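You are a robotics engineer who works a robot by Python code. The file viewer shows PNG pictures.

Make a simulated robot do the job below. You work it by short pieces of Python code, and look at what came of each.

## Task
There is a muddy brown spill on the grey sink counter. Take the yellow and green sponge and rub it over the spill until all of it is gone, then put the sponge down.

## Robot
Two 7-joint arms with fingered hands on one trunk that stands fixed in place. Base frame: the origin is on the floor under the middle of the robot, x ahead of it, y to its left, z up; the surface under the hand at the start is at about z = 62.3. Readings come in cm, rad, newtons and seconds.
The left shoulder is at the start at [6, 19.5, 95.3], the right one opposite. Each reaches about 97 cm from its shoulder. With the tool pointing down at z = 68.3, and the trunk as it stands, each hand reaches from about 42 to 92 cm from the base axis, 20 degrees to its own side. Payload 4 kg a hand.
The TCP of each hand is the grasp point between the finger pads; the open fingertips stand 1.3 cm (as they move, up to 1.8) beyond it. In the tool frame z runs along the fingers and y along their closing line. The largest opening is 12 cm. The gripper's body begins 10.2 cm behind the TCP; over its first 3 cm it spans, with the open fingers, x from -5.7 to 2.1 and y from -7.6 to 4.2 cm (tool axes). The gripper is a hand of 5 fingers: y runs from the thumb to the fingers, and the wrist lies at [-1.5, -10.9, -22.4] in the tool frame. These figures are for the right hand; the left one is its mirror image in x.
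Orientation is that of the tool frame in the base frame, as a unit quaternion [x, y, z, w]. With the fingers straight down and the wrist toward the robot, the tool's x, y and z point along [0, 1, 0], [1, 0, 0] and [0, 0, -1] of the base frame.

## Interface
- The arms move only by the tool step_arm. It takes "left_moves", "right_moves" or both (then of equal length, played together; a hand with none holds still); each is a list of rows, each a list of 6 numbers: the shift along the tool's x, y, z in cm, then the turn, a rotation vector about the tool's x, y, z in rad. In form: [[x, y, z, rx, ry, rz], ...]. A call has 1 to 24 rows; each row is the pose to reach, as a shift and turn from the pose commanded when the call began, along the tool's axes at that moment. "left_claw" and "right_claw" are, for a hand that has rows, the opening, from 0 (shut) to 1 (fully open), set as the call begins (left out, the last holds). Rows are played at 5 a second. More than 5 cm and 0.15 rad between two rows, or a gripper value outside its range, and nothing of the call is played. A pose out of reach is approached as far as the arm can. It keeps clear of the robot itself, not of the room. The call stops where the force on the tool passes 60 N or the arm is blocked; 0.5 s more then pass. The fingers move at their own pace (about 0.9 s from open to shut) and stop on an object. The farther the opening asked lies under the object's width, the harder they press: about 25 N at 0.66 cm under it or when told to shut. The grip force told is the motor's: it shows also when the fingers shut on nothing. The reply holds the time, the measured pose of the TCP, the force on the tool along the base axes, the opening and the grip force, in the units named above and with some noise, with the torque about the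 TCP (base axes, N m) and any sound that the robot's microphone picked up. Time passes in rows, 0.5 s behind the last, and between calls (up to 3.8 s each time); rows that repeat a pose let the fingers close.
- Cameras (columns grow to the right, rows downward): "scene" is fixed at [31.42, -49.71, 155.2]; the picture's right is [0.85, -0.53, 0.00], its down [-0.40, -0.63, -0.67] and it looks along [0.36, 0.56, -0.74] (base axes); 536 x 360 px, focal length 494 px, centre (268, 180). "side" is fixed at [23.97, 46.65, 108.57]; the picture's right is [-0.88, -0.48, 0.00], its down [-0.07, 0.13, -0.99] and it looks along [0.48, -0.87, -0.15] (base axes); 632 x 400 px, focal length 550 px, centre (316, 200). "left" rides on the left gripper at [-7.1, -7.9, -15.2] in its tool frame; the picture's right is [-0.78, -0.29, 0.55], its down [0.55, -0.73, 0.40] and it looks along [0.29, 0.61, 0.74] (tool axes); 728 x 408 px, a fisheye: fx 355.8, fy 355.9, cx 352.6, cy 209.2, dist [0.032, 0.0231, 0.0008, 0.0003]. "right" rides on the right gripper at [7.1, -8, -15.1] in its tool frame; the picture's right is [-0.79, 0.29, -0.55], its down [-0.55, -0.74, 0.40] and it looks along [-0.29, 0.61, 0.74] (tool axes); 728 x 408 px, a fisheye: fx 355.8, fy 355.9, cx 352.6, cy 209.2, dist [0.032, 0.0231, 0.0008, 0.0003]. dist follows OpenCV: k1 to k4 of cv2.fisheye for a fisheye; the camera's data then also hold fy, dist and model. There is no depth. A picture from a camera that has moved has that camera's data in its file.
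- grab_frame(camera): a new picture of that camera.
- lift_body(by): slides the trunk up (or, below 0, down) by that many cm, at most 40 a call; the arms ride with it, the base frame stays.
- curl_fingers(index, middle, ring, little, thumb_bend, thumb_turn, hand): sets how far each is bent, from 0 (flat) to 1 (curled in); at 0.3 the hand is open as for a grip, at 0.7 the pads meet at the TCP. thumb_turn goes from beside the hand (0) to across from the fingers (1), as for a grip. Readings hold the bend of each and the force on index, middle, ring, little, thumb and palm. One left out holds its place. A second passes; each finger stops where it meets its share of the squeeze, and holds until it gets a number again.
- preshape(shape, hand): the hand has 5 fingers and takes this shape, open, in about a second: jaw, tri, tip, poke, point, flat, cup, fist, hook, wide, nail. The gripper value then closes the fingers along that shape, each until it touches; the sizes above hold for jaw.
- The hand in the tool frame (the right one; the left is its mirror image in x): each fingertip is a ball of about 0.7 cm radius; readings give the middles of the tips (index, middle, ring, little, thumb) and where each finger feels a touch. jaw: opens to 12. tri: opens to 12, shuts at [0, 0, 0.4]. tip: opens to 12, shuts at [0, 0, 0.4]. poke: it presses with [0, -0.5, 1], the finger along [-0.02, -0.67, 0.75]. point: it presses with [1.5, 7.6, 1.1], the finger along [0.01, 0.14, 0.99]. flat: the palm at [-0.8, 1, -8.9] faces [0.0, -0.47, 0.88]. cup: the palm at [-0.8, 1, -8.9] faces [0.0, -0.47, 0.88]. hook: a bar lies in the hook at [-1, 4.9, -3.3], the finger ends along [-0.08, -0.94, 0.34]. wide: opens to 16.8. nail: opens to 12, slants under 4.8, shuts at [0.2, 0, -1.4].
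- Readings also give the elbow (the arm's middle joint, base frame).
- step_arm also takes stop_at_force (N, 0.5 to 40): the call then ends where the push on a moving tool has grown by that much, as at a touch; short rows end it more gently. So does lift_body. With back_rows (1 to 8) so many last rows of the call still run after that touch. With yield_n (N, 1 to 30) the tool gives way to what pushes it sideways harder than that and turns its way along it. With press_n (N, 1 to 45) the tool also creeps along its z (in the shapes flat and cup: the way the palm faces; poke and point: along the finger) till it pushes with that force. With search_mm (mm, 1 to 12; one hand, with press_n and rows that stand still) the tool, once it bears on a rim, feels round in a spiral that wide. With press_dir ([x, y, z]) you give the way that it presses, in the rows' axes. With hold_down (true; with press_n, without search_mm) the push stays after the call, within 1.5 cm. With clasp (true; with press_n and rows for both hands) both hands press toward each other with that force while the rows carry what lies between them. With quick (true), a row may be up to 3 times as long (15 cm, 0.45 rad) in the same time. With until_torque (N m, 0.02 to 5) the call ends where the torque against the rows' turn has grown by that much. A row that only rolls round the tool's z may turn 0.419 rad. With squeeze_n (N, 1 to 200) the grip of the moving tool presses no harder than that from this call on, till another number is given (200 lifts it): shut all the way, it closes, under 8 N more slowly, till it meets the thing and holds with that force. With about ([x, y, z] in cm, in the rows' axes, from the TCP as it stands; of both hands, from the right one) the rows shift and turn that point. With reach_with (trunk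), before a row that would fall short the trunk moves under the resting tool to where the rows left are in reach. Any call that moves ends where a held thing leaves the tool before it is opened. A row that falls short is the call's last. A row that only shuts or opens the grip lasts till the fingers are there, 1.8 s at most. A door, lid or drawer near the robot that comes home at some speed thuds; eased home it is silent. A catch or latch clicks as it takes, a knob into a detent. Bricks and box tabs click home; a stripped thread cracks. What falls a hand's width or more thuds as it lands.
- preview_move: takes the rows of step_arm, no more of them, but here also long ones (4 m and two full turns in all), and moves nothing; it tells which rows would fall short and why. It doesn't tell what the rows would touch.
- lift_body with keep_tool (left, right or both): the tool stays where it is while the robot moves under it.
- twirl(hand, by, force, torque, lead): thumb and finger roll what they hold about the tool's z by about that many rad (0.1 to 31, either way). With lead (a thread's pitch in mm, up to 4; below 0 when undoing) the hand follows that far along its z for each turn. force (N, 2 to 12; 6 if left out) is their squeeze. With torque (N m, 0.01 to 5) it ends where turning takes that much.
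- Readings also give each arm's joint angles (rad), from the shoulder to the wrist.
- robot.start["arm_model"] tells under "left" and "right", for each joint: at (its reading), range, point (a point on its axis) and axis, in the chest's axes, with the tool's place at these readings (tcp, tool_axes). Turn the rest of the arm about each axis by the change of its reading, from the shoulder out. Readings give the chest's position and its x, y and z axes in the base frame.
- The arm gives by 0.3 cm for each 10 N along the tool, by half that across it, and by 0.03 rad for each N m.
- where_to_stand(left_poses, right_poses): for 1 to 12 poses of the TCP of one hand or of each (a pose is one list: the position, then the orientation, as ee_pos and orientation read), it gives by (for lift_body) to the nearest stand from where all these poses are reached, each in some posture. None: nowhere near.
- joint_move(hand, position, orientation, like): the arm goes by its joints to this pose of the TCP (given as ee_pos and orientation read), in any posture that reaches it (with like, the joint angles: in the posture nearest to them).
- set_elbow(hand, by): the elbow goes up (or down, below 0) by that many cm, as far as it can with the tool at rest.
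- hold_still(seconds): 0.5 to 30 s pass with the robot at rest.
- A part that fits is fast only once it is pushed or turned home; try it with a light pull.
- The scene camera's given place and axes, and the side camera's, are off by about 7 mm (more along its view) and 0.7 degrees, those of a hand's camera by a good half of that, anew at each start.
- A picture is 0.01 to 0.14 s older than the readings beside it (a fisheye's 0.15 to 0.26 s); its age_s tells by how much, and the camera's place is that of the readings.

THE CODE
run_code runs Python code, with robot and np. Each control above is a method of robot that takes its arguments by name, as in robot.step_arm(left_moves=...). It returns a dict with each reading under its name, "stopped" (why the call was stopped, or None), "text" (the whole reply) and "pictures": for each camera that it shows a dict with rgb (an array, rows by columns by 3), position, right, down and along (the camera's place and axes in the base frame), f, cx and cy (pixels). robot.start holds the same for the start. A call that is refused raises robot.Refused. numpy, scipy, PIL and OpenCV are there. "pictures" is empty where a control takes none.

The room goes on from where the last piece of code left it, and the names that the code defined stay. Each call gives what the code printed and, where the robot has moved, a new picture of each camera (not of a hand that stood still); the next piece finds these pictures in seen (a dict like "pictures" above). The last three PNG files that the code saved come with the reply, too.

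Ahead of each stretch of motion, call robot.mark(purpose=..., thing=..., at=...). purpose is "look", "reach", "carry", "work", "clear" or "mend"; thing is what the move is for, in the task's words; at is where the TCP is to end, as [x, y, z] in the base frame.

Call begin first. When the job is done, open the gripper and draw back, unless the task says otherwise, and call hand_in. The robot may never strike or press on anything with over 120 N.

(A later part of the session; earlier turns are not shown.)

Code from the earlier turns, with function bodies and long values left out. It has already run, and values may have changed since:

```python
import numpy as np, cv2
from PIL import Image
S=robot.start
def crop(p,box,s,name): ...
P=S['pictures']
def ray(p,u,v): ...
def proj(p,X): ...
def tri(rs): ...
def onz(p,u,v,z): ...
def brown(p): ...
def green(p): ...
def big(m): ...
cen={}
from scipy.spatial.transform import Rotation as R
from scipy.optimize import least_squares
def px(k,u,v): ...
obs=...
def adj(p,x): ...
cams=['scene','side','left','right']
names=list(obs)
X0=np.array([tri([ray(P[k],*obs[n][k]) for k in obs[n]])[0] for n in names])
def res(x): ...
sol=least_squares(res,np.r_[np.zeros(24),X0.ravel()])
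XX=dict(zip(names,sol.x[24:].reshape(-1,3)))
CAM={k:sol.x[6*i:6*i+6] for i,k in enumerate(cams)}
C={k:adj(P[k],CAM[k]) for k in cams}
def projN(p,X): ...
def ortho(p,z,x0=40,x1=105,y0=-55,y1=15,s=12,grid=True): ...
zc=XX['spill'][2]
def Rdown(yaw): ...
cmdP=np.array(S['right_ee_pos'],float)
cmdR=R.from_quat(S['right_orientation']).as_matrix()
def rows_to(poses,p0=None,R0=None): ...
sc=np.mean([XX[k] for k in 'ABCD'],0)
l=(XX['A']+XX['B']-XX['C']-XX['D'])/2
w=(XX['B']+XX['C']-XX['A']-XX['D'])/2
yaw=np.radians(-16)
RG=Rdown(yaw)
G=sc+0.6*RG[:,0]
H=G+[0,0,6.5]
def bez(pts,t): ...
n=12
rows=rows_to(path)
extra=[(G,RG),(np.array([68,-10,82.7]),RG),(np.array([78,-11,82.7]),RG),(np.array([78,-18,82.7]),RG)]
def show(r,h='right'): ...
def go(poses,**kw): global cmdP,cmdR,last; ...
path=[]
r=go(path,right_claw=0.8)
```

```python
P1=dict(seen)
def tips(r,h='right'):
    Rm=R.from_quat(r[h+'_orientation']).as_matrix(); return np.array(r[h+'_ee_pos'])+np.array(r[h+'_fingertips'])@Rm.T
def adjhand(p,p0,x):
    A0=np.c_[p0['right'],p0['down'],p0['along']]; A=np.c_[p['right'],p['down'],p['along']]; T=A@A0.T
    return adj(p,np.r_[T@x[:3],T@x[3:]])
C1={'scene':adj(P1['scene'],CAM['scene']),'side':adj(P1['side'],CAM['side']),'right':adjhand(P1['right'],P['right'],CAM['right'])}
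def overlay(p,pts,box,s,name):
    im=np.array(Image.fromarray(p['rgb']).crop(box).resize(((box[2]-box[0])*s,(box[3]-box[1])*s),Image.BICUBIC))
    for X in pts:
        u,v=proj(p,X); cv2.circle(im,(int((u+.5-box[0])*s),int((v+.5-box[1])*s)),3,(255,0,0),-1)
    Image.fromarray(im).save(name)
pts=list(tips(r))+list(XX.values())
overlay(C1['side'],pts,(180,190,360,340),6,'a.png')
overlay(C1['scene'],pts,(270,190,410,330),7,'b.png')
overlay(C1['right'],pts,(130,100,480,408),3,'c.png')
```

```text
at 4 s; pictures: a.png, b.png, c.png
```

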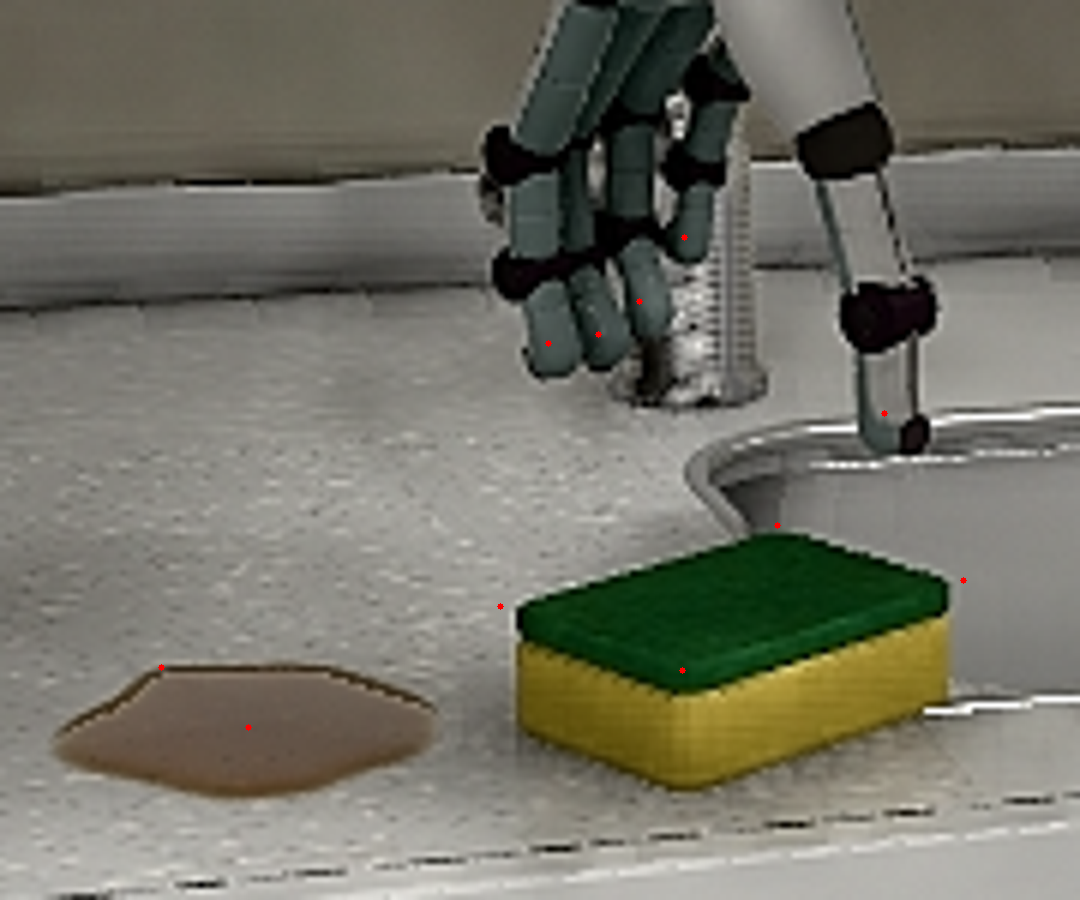

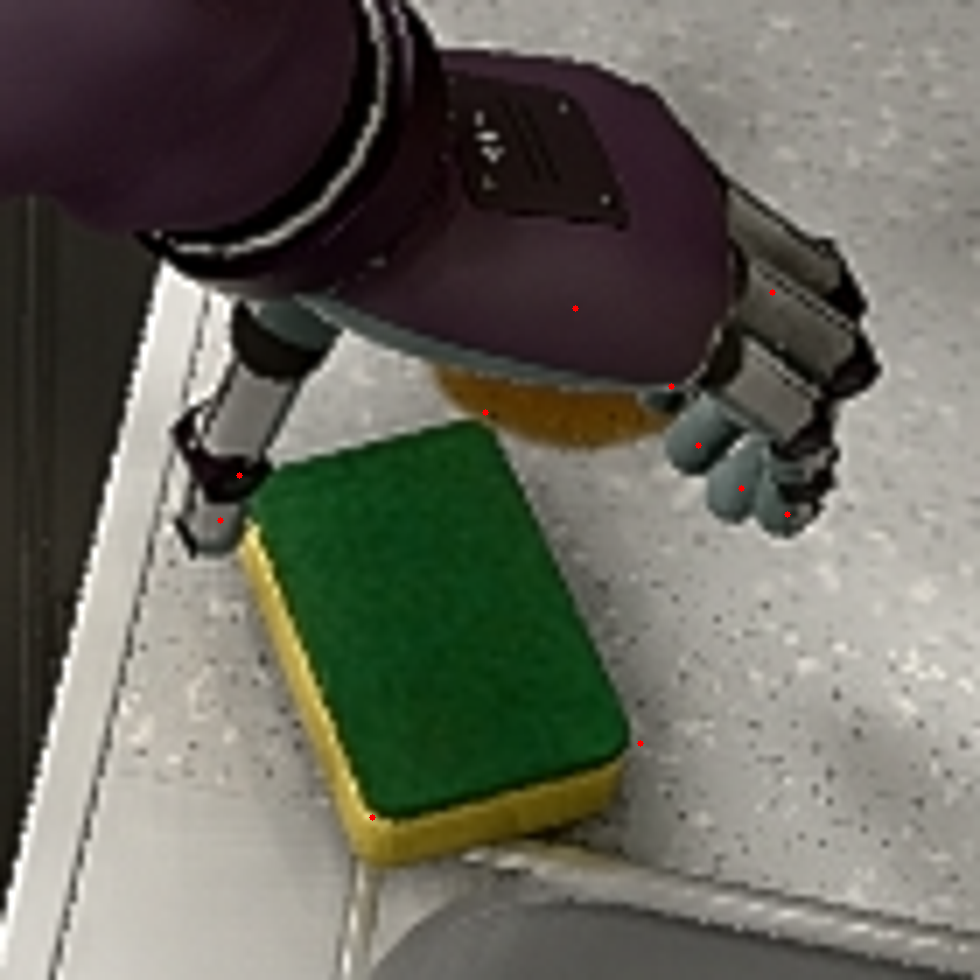

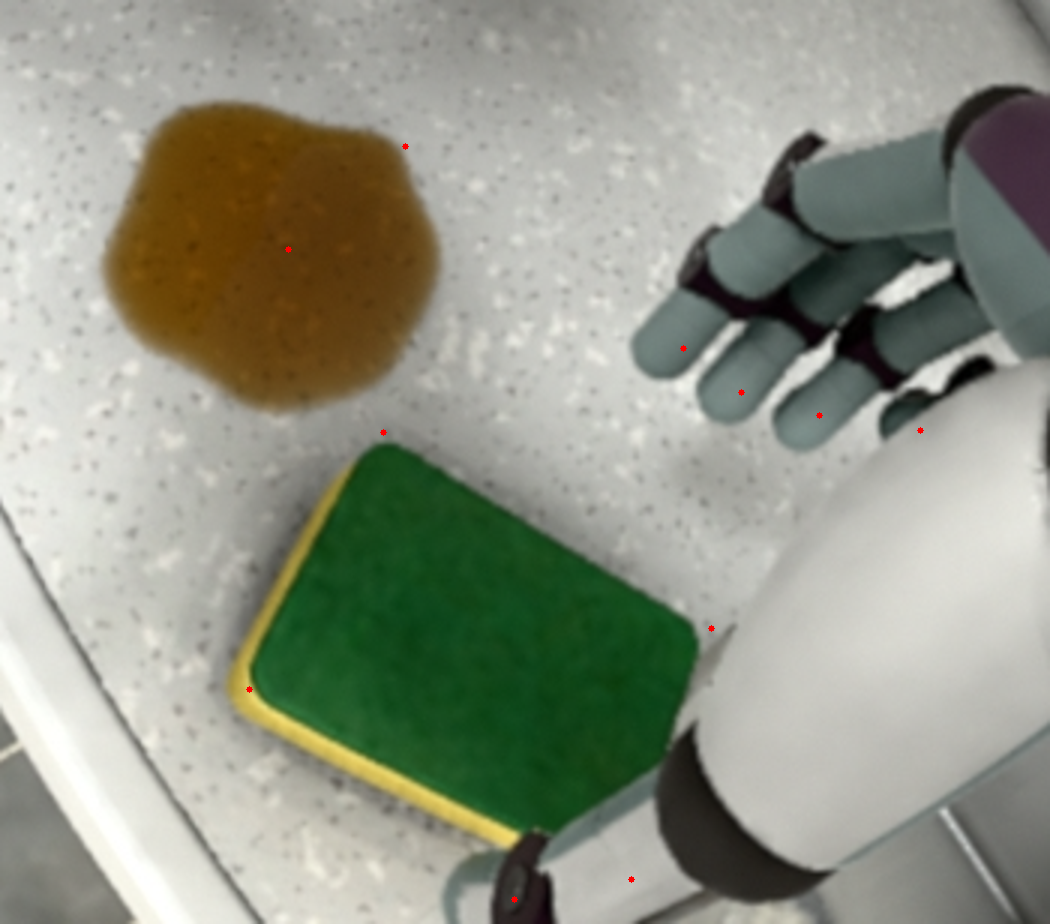

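```python
G[2]=82.6
p0=cmdP.copy()
r=go([(p0+(G-p0)*t,RG) for t in (0.2,0.5,0.78,0.94,1.0)])
show(r)
if r['stopped'] is None and abs(r['right_force'][2])<4:
    r=go([(G,RG)]*3,right_claw=0.0,squeeze_n=18); show(r)
```

```text
stopped None t 5.1
  ee_pos [62.71, -19.36, 82.71]
  orientation [0.799, 0.602, -0.002, 0.0]
  force [-0.7, -0.1, 0.2]
  moment [0.0, 0.03, 0.02]
  grip_width 9.62
  finger_force 0.0
  finger forces [0.0, 0.1, 0.1, 0.1, 0.0, 0.0]
  fingertips [[0.54, 5.48, 0.49], [-1.07, 5.44, 0.54], [-2.7, 5.66, -0.03], [-4.34, 5.72, -1.43], [0.01, -5.58, 0.37]]
  elbow [23.13, -32.35, 123.79]
stopped None t 7.5
  ee_pos [62.73, -19.36, 82.74]
  orientation [0.799, 0.602, -0.002, 0.0]
  force [0.7, 0.0, 1.4]
  moment [0.03, 0.02, 0.0]
  grip_width 4.28
  finger_force 0.0
  finger forces [0.1, 0.1, 0.0, 0.0, 0.0, 0.1]
  fingertips [[0.53, 2.35, 0.61], [-1.12, 2.18, 0.43], [-2.81, 2.24, -0.06], [-4.24, 2.02, -1.46], [0.1, -3.94, 0.43]]
  elbow [23.13, -32.35, 123.79]
at 8 s; pictures: scene, right, side
```

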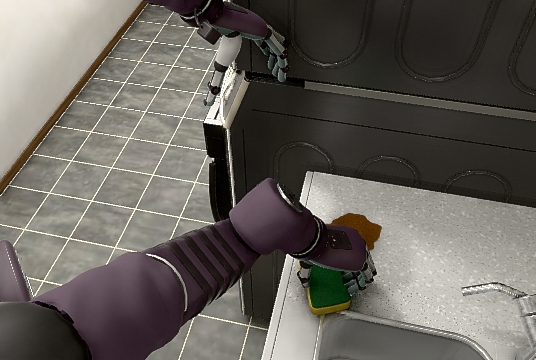

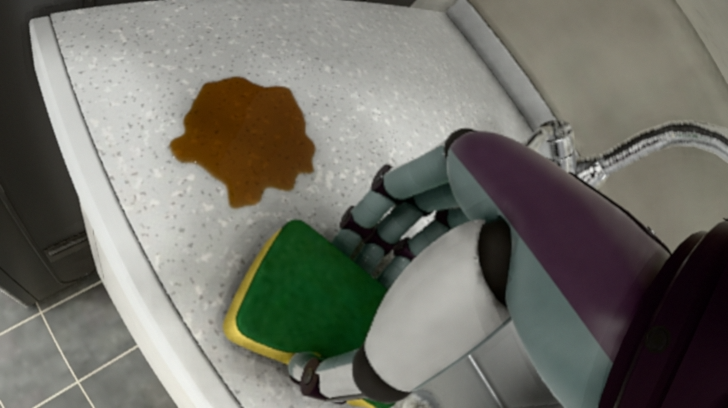

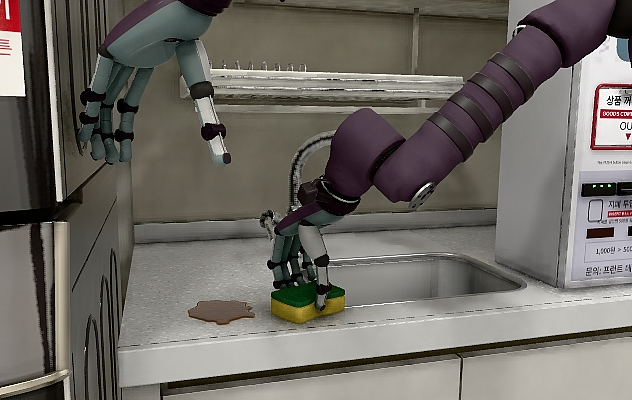

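```python
print(r['text'])
P2=dict(seen)
crop(P2['side'],(170,220,370,350),6,'a.png')
crop(P2['right'],(150,50,480,408),3,'b.png')
crop(P2['scene'],(270,190,410,330),7,'c.png')
```

```text
t: 7.5
left_ee_pos: [62.73, 6.76, 104.73]
left_orientation: [0.707, 0.707, 0.0, 0.0]
left_force: [0.1, -0.6, -0.3]
left_mean force: [0.08, 0.21, -0.04]
left_moment: [-0.01, 0.01, -0.02]
left_grip_width: 12.01
left_finger_force: 0.0
left_shape: jaw
left_bend: [0.3, 0.3, 0.3, 0.3, 0.3, 0.97]
left_finger forces: [0.0, 0.1, 0.1, 0.0, 0.0, 0.1]
left_fingertips: [[-0.56, 6.63, 0.45], [1.09, 6.75, 0.42], [2.86, 6.76, 0.03], [4.28, 6.87, -1.9], [0.0, -6.71, 0.17]]
left_joint angles: [-0.101, 0.367, 0.323, 1.375, 2.391, -0.993, -2.599]
left_elbow: [21.73, 27.78, 125.75]
right_ee_pos: [62.73, -19.36, 82.74]
right_orientation: [0.799, 0.602, -0.002, 0.0]
right_force: [0.7, 0.0, 1.4]
right_mean force: [0.19, 0.04, 0.05]
right_moment: [0.03, 0.02, 0.0]
right_grip_width: 4.28
right_finger_force: 0.0
right_shape: jaw
right_bend: [0.58, 0.6, 0.61, 0.64, 0.5, 1.0]
right_finger forces: [0.1, 0.1, 0.0, 0.0, 0.0, 0.1]
right_fingertips: [[0.53, 2.35, 0.61], [-1.12, 2.18, 0.43], [-2.81, 2.24, -0.06], [-4.24, 2.02, -1.46], [0.1, -3.94, 0.43]]
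right_joint angles: [0.215, 0.412, 0.365, 2.121, -1.667, 0.635, 1.688]
right_elbow: [23.13, -32.35, 123.79]
right joints allow a turn about the tool's z of: [2.618, -0.524]
trunk travel left (down, up): [-37.5, 21.5]
chest position: [0.15, -0.05, 95.41]
chest axes: [[1.0, 0.0, -0.002], [0.0, 1.0, 0.0002], [0.002, -0.0002, 1.0]]
at 8 s; pictures: a.png, b.png, c.png
```

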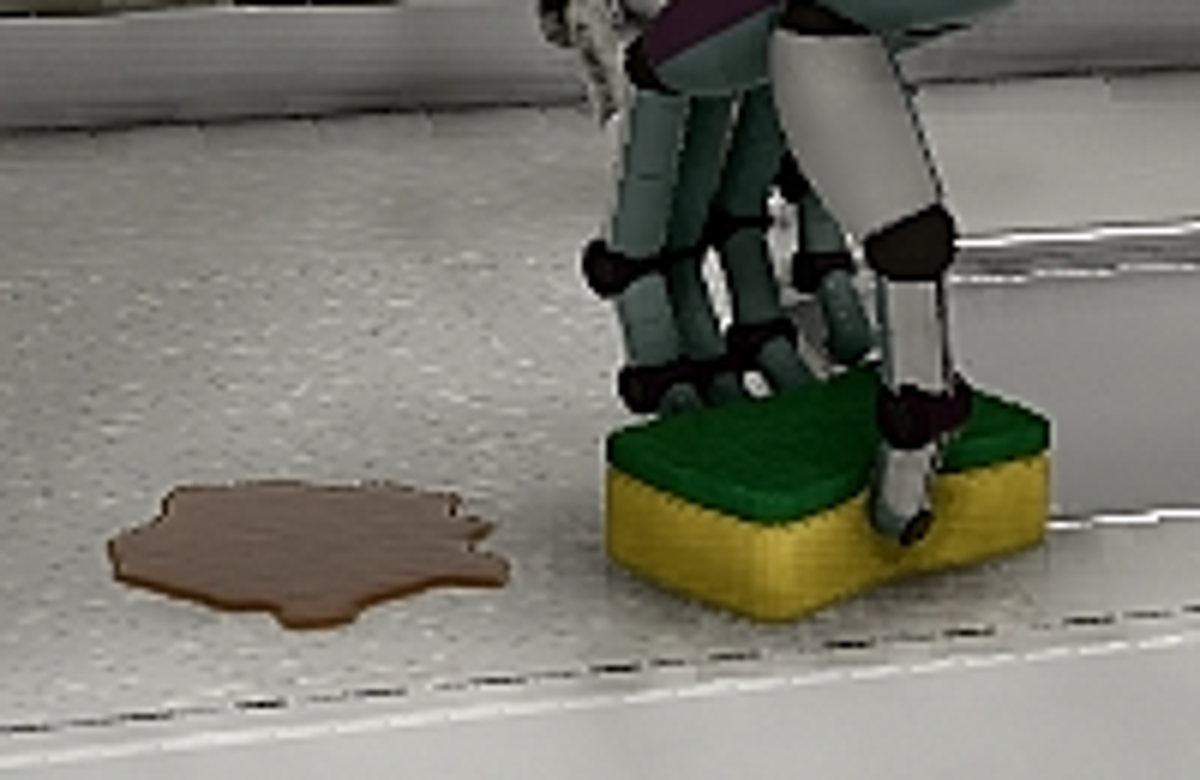

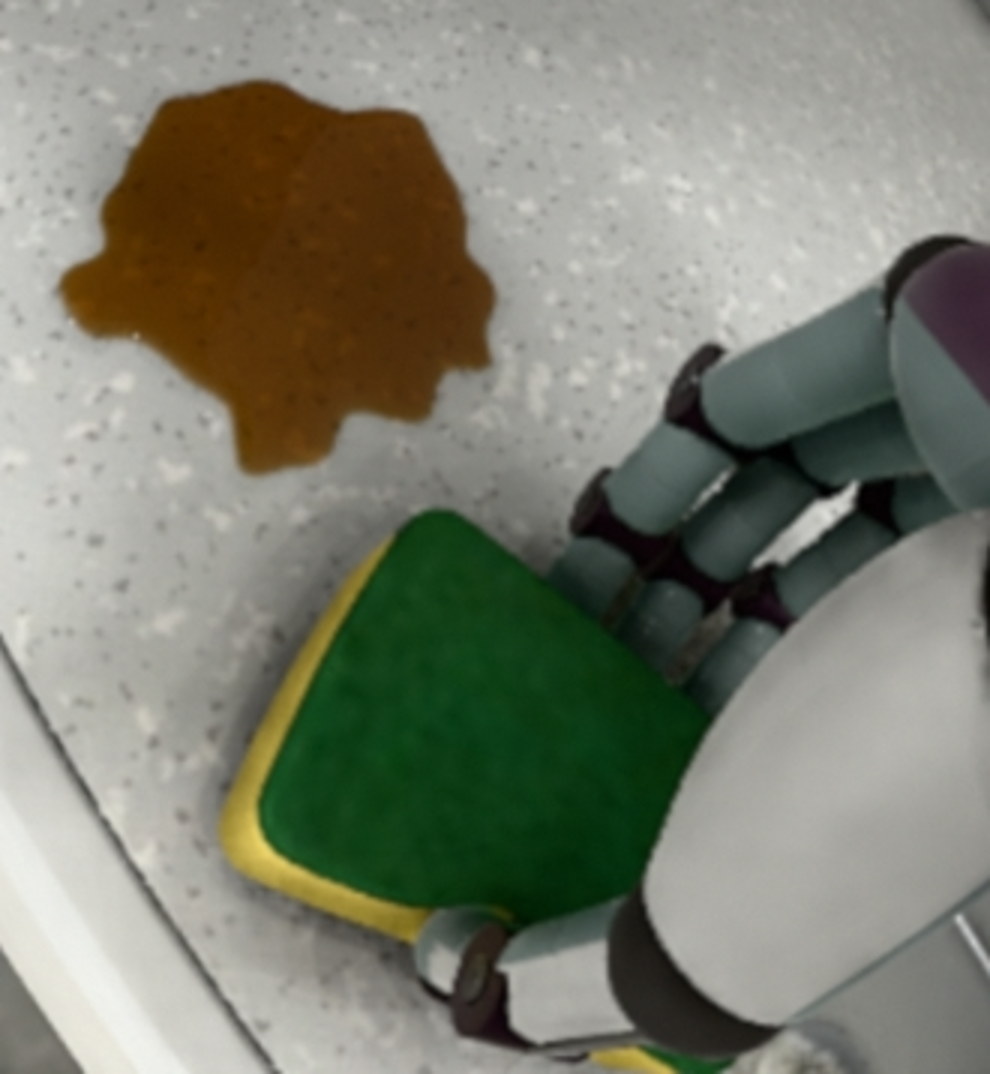

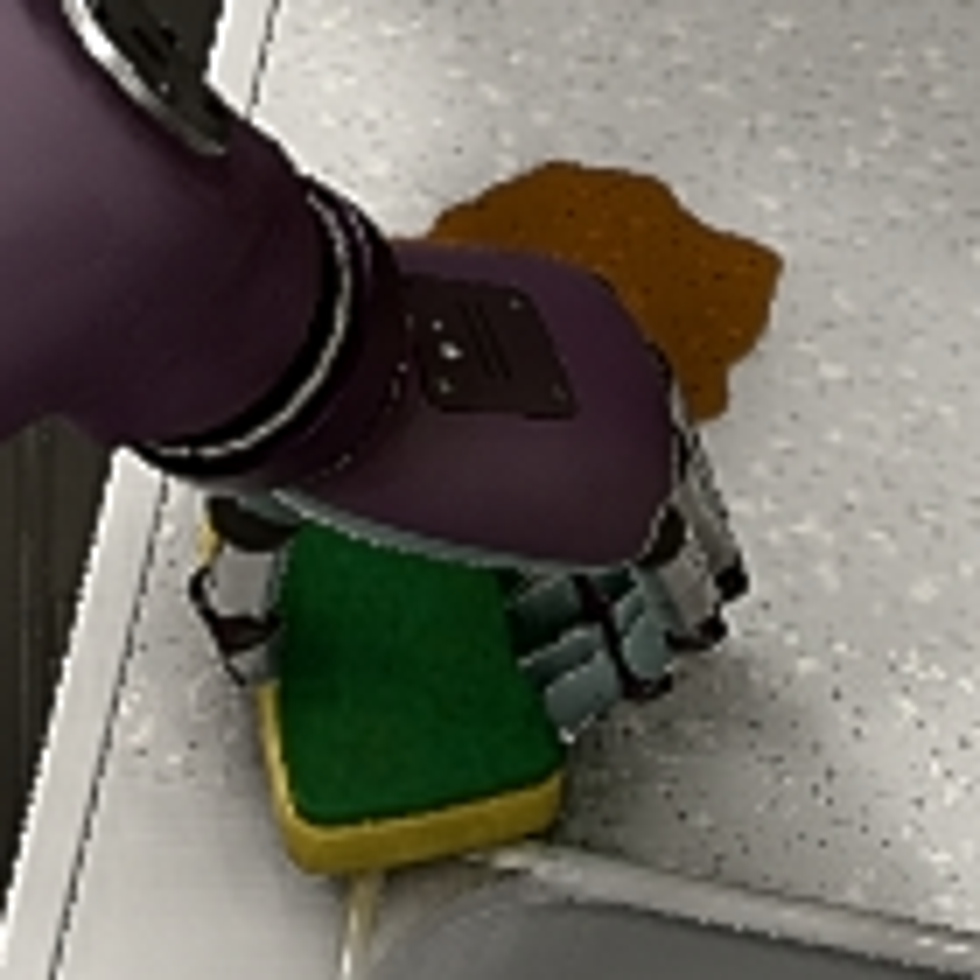

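```python
def cams_of(pp):
    o={}
    for k in pp:
        if k in('scene','side'): o[k]=adj(pp[k],CAM[k])
        else: o[k]=adjhand(pp[k],P[k],CAM[k])
    return o
def fr(k):
    g=robot.grab_frame(camera=k)
    return g['pictures'][k] if 'pictures' in g else g
L=fr('left')
C2=cams_of({**P2,'left':L})
box=dict(x0=52,x1=88,y0=-32,y1=4,s=24)
Image.fromarray(ortho(C2['right'],80.4,**box)).save('a.png')
Image.fromarray(ortho(C2['left'],80.4,**box)).save('b.png')
```

```text
at 10 s; pictures: a.png, b.png
```

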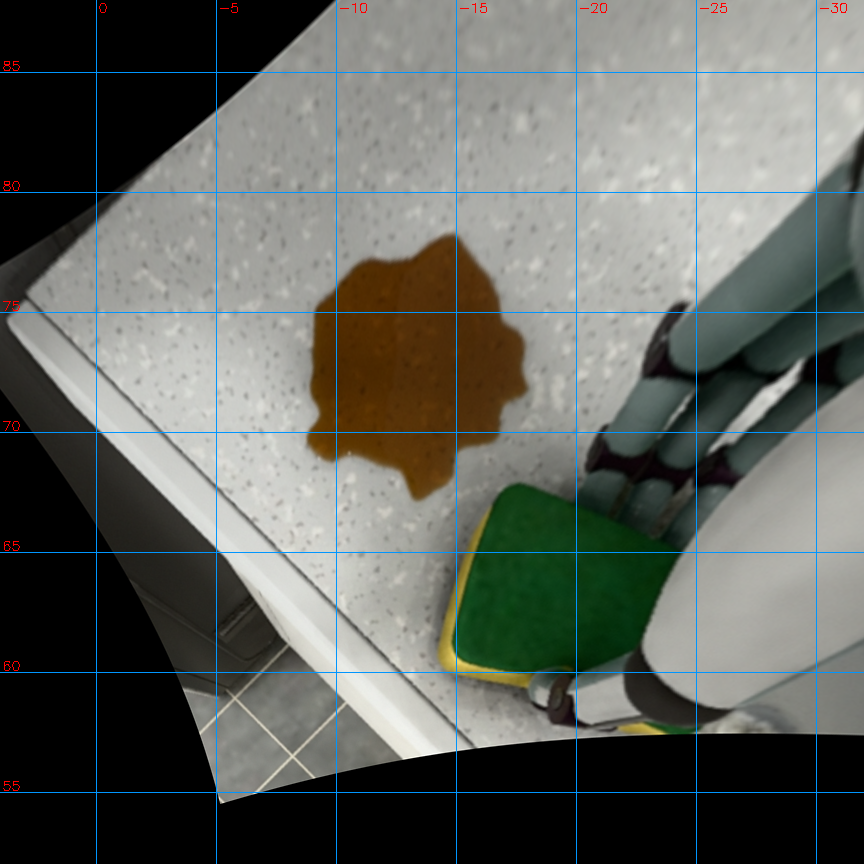

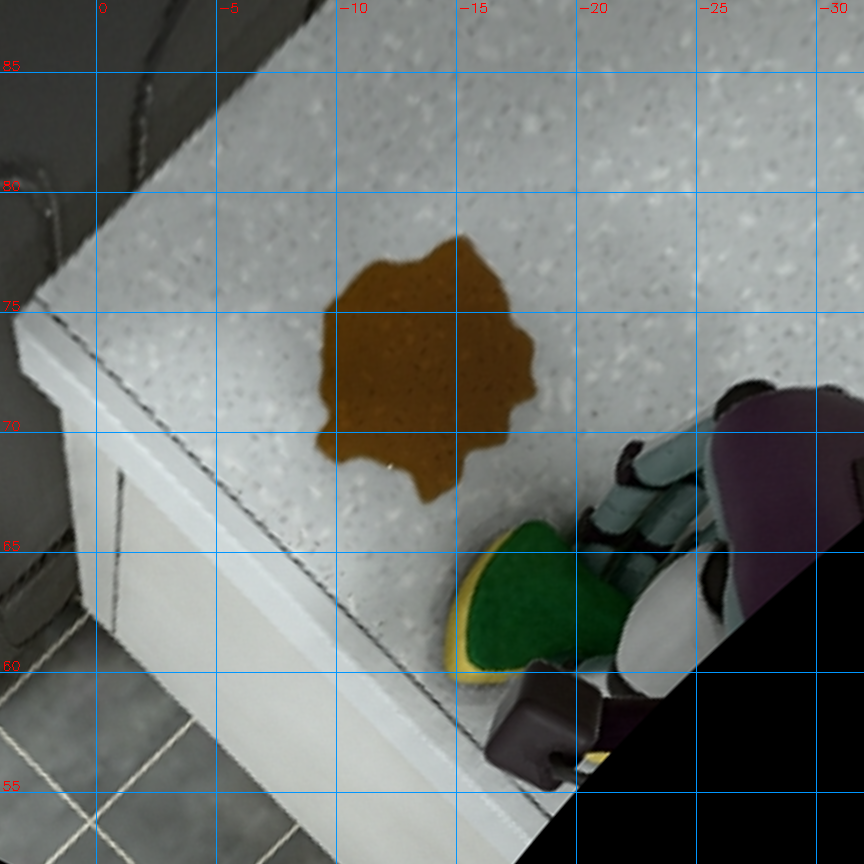

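```python
g=robot.grab_frame(camera='right'); print(g.get('text'))
Rr=g['pictures']['right']; Sd=fr('side')
crop(Sd,(170,220,370,350),6,'a.png'); crop(Rr,(150,50,480,408),3,'b.png'); crop(L,(500,80,728,300),4,'c.png')
```

```text
taken
at 10 s; pictures: a.png, b.png, c.png
```

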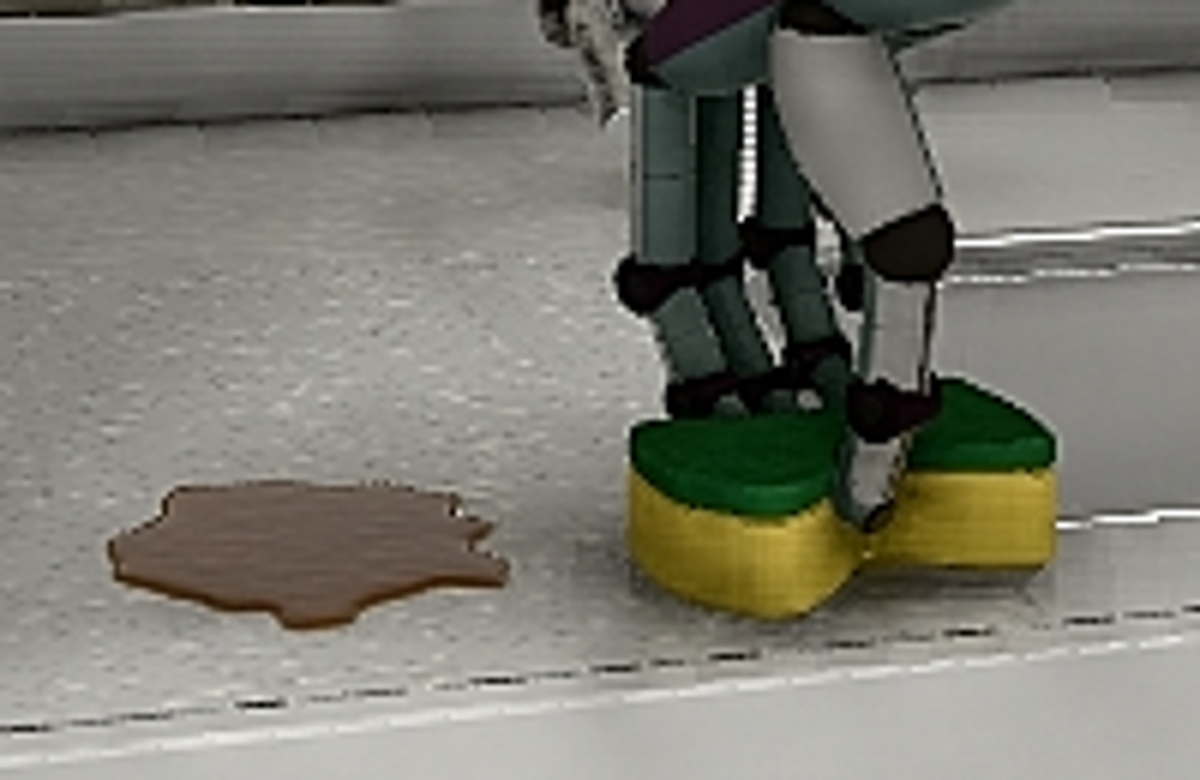

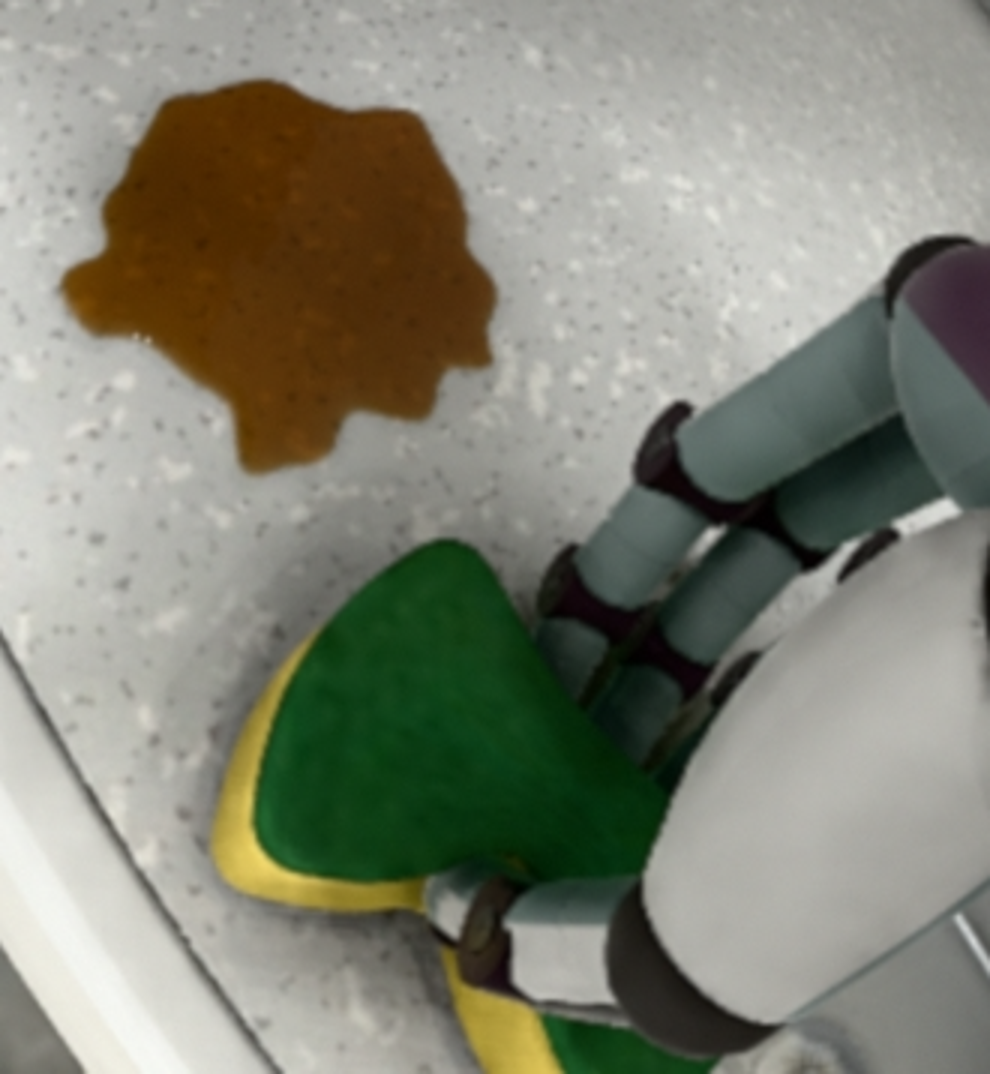

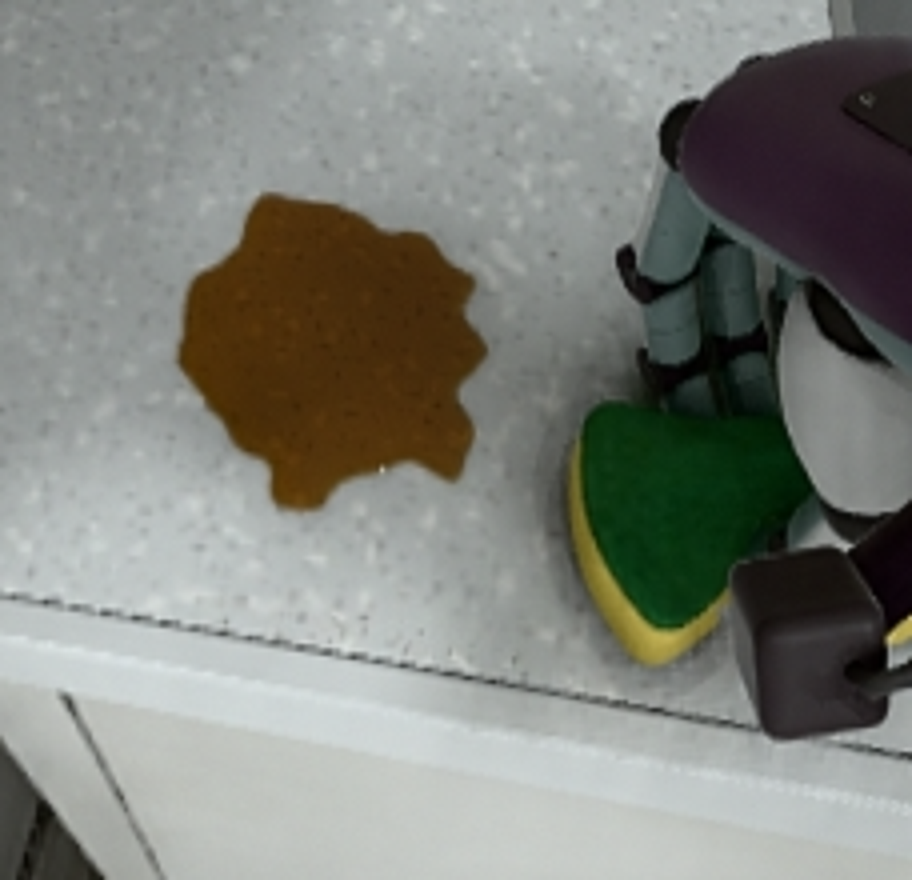

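```python
r=robot.hold_still(seconds=0.5); print('\n'.join(l for l in r['text'].split('\n') if not l.startswith('left')))
```

```text
t: 10.1
right_ee_pos: [62.75, -19.48, 82.8]
right_orientation: [0.799, 0.602, -0.002, 0.0]
right_force: [1.1, -1.3, 2.5]
right_mean force: [0.68, -0.89, 2.3]
right_moment: [-0.02, 0.04, 0.02]
right_grip_width: 0.68
right_finger_force: 18.0
right_shape: jaw
right_bend: [0.71, 0.71, 0.71, 0.72, 0.6, 1.0]
right_finger forces: [0.0, 0.2, 0.0, 0.0, 0.1, 0.1]
right_fingertips: [[0.69, 0.34, 0.56], [-1.1, 0.1, 0.46], [-2.83, 0.27, 0.2], [-4.31, 0.16, -1.56], [0.31, -2.92, 0.31]]
right_joint angles: [0.215, 0.412, 0.365, 2.119, -1.663, 0.635, 1.684]
right_elbow: [23.13, -32.35, 123.79]
trunk travel left (down, up): [-37.5, 21.5]
chest position: [0.15, -0.05, 95.41]
chest axes: [[1.0, 0.0, -0.0019], [0.0, 1.0, 0.0002], [0.0019, -0.0002, 1.0]]
at 10 s; pictures: scene, right, side
```

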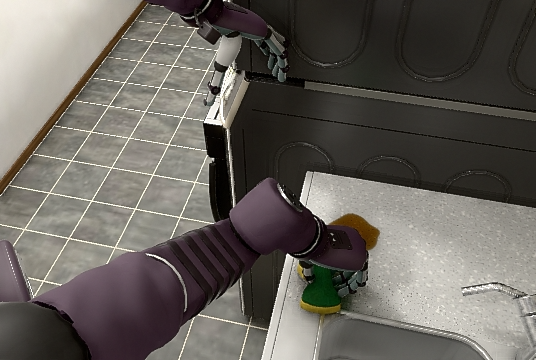

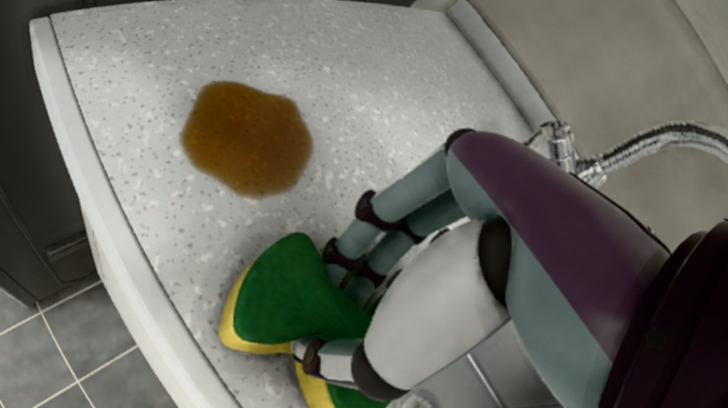

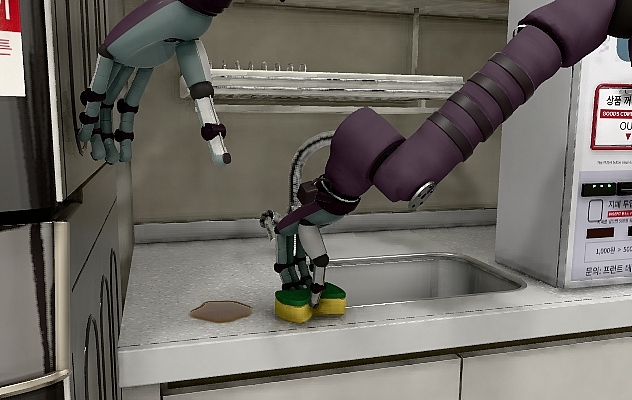

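```python
SP=np.array([72.7,-13.5,0]); ex,ey=RG[:,0],RG[:,1]
def at(a,b,z):  # sponge middle a along the stroke, b to the left, from the spill's middle
    p=SP+a*ey+b*ex+0.5*ex+1.0*ey; p[2]=z; return p
E=at(-4.5,0,82.9); p0=cmdP.copy(); print(p0,E)
n=9; path=[]
for i in range(1,n+1):
    t=i/n; t=0.5*t+0.5*(3*t*t-2*t**3)
    path.append((bez([p0,p0+[0,0,4],E+[0,0,4],E],t),RG))
robot.mark(purpose='carry',thing='yellow and green sponge',at=[float(v) for v in E])
r=go(path,right_claw=0.22); show(r)
```

```text
[ 62.8  -19.38  82.6 ] [ 69.47 -12.05  82.9 ]
stopped None t 12.6
  ee_pos [69.35, -12.09, 83.2]
  orientation [0.798, 0.603, 0.001, 0.002]
  force [-0.5, 0.1, 0.3]
  moment [-0.03, -0.03, 0.0]
  grip_width 2.81
  finger_force 7.5
  finger forces [0.0, 0.2, 0.1, 0.0, 0.1, 0.1]
  fingertips [[0.6, 2.31, 0.49], [-1.12, 2.19, 0.55], [-2.73, 2.01, 0.17], [-4.28, 2.06, -1.52], [0.08, -2.31, 0.41]]
  elbow [29.28, -28.78, 120.38]
at 13 s; pictures: scene, right, side
```

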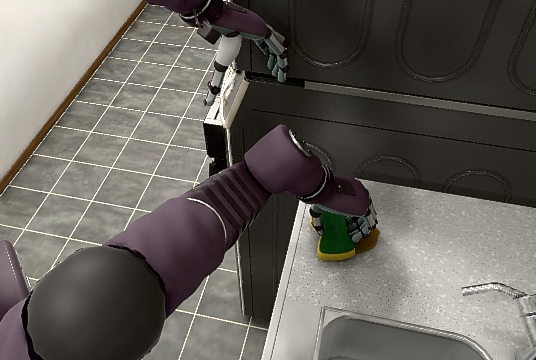

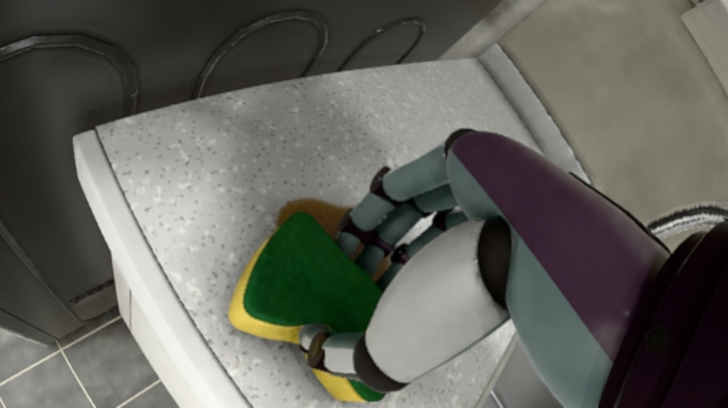

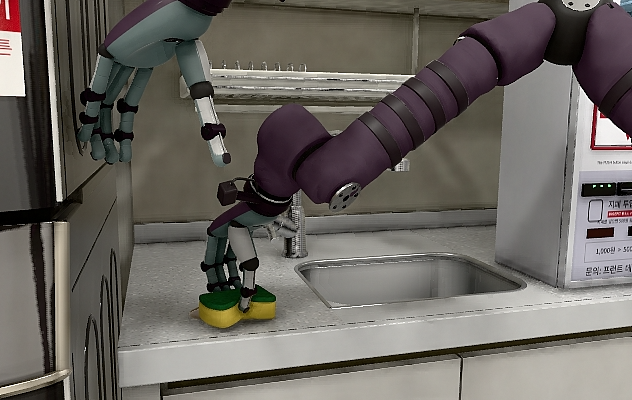

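```python
def views(z=80.4):
    pp={k:fr(k) for k in ['side','left','right','scene']}
    crop(pp['side'],(130,230,330,350),6,'a.png'); crop(pp['left'],(470,60,728,280),4,'b.png'); crop(pp['right'],(60,60,480,408),3,'c.png')
    return pp
pp=views()
```

```text
at 13 s; pictures: a.png, b.png, c.png
```

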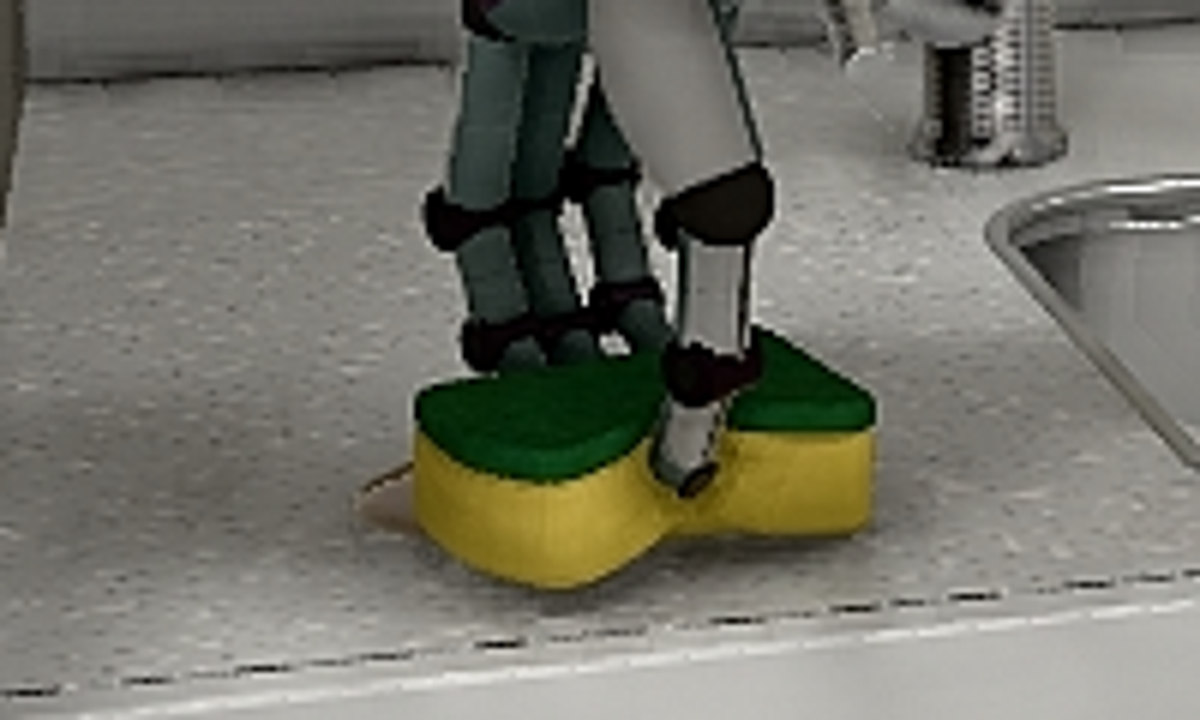

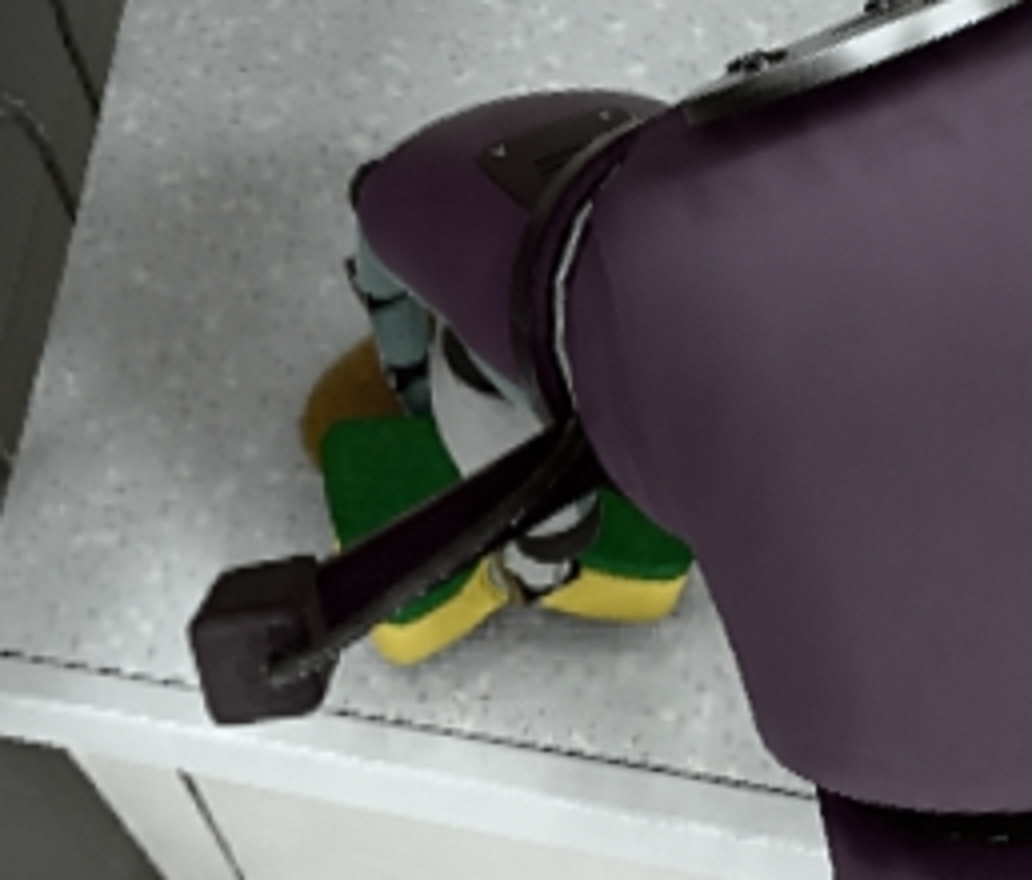

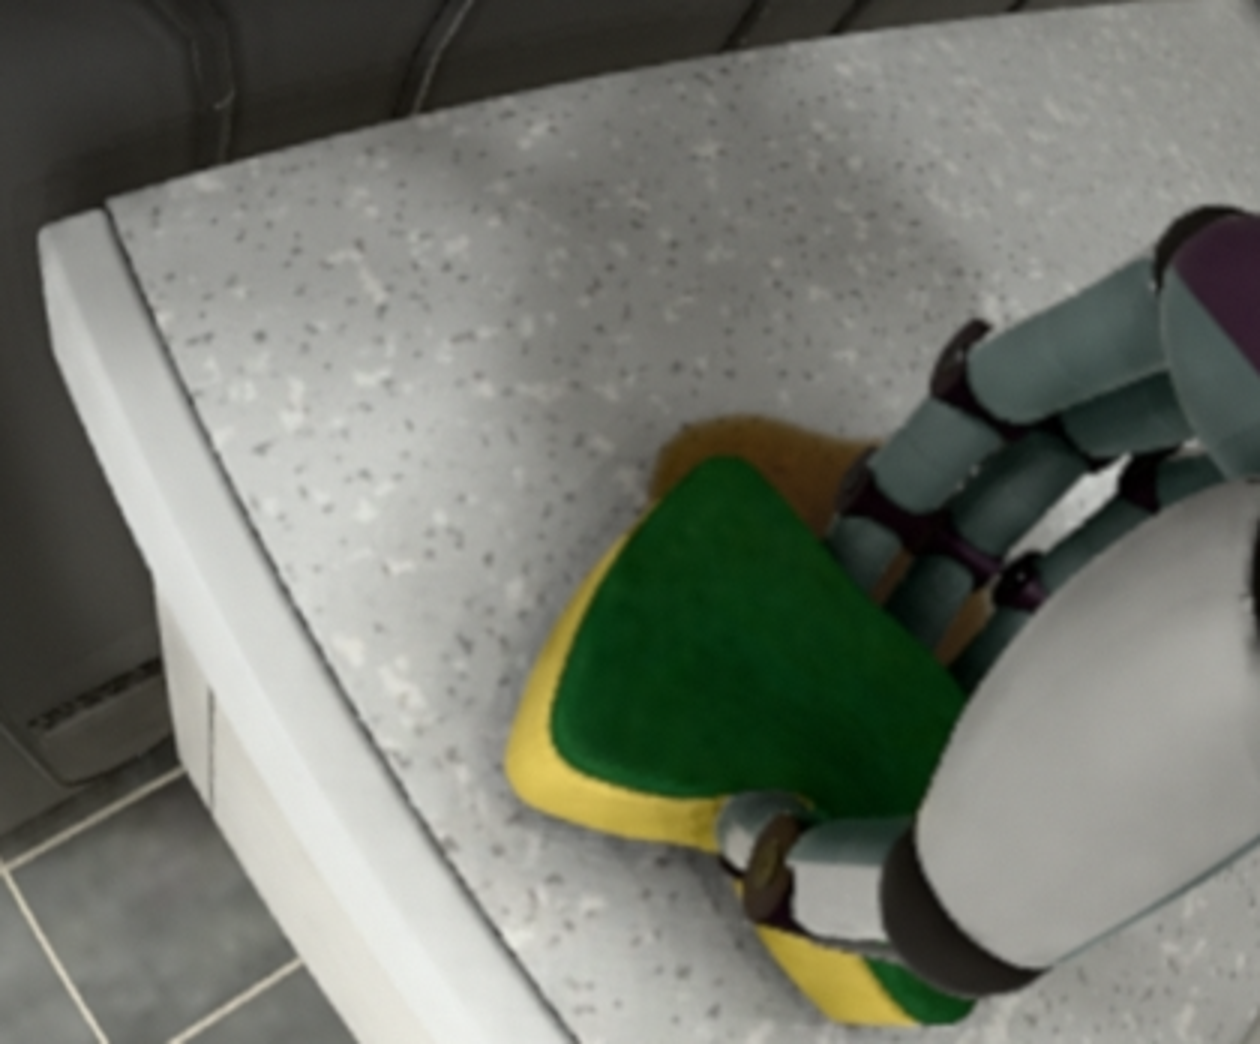

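```python
def at(a,b,z=None):
    p=SP+a*ey+b*ex+0.5*ex+0.3*ey; p[2]=cmdP[2] if z is None else z; return p
def ab():
    d=cmdP-at(0,0); return d@ey,d@ex
def wipe(pts,n=5,**kw):
    global cmdP
    r=go([(at(a,b),RG) for a,b in pts],press_n=n,**kw)
    cmdP[2]=r['right_ee_pos'][2]-0.15
    show(r); return r
a0,b0=ab(); print(a0,b0)
ts=np.linspace(0,1,12)[1:]; ts=0.5*ts+0.5*(3*ts**2-2*ts**3)
pts=[(a0,b0)]*3+[(a0+(6.5-a0)*t,b0) for t in ts]
robot.mark(purpose='work',thing='muddy brown spill',at=[float(v) for v in at(6.5,0,82.4)])
r=wipe(pts); print([l for l in r['text'].split('\n') if not l.startswith(('left','right_'))])
pp=views()
```

```text
-3.7999999999999896 4.091342861312197e-15
stopped None t 16.0
  ee_pos [79.12, -14.89, 82.34]
  orientation [0.798, 0.602, 0.0, 0.001]
  force [-2.4, 1.3, 4.0]
  moment [0.05, 0.09, -0.03]
  grip_width 2.84
  finger_force 8.1
  finger forces [0.0, 0.0, 0.0, 0.0, 0.0, 0.1]
  fingertips [[0.57, 2.23, 0.4], [-1.15, 2.04, 0.41], [-2.85, 1.84, 0.12], [-4.28, 2.06, -1.52], [0.07, -2.21, 0.3]]
  elbow [35.05, -26.86, 114.05]
['t: 16.0', "right joints allow a turn about the tool's z of: [1.047, -1.396]", 'trunk travel left (down, up): [-37.5, 21.5]', 'chest position: [0.16, -0.02, 95.41]', 'chest axes: [[1.0, 0.0, -0.0021], [0.0, 1.0, -0.0001], [0.0021, 0.0001, 1.0]]']
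at 16 s; pictures: scene, right, side, a.png, b.png, c.png
```

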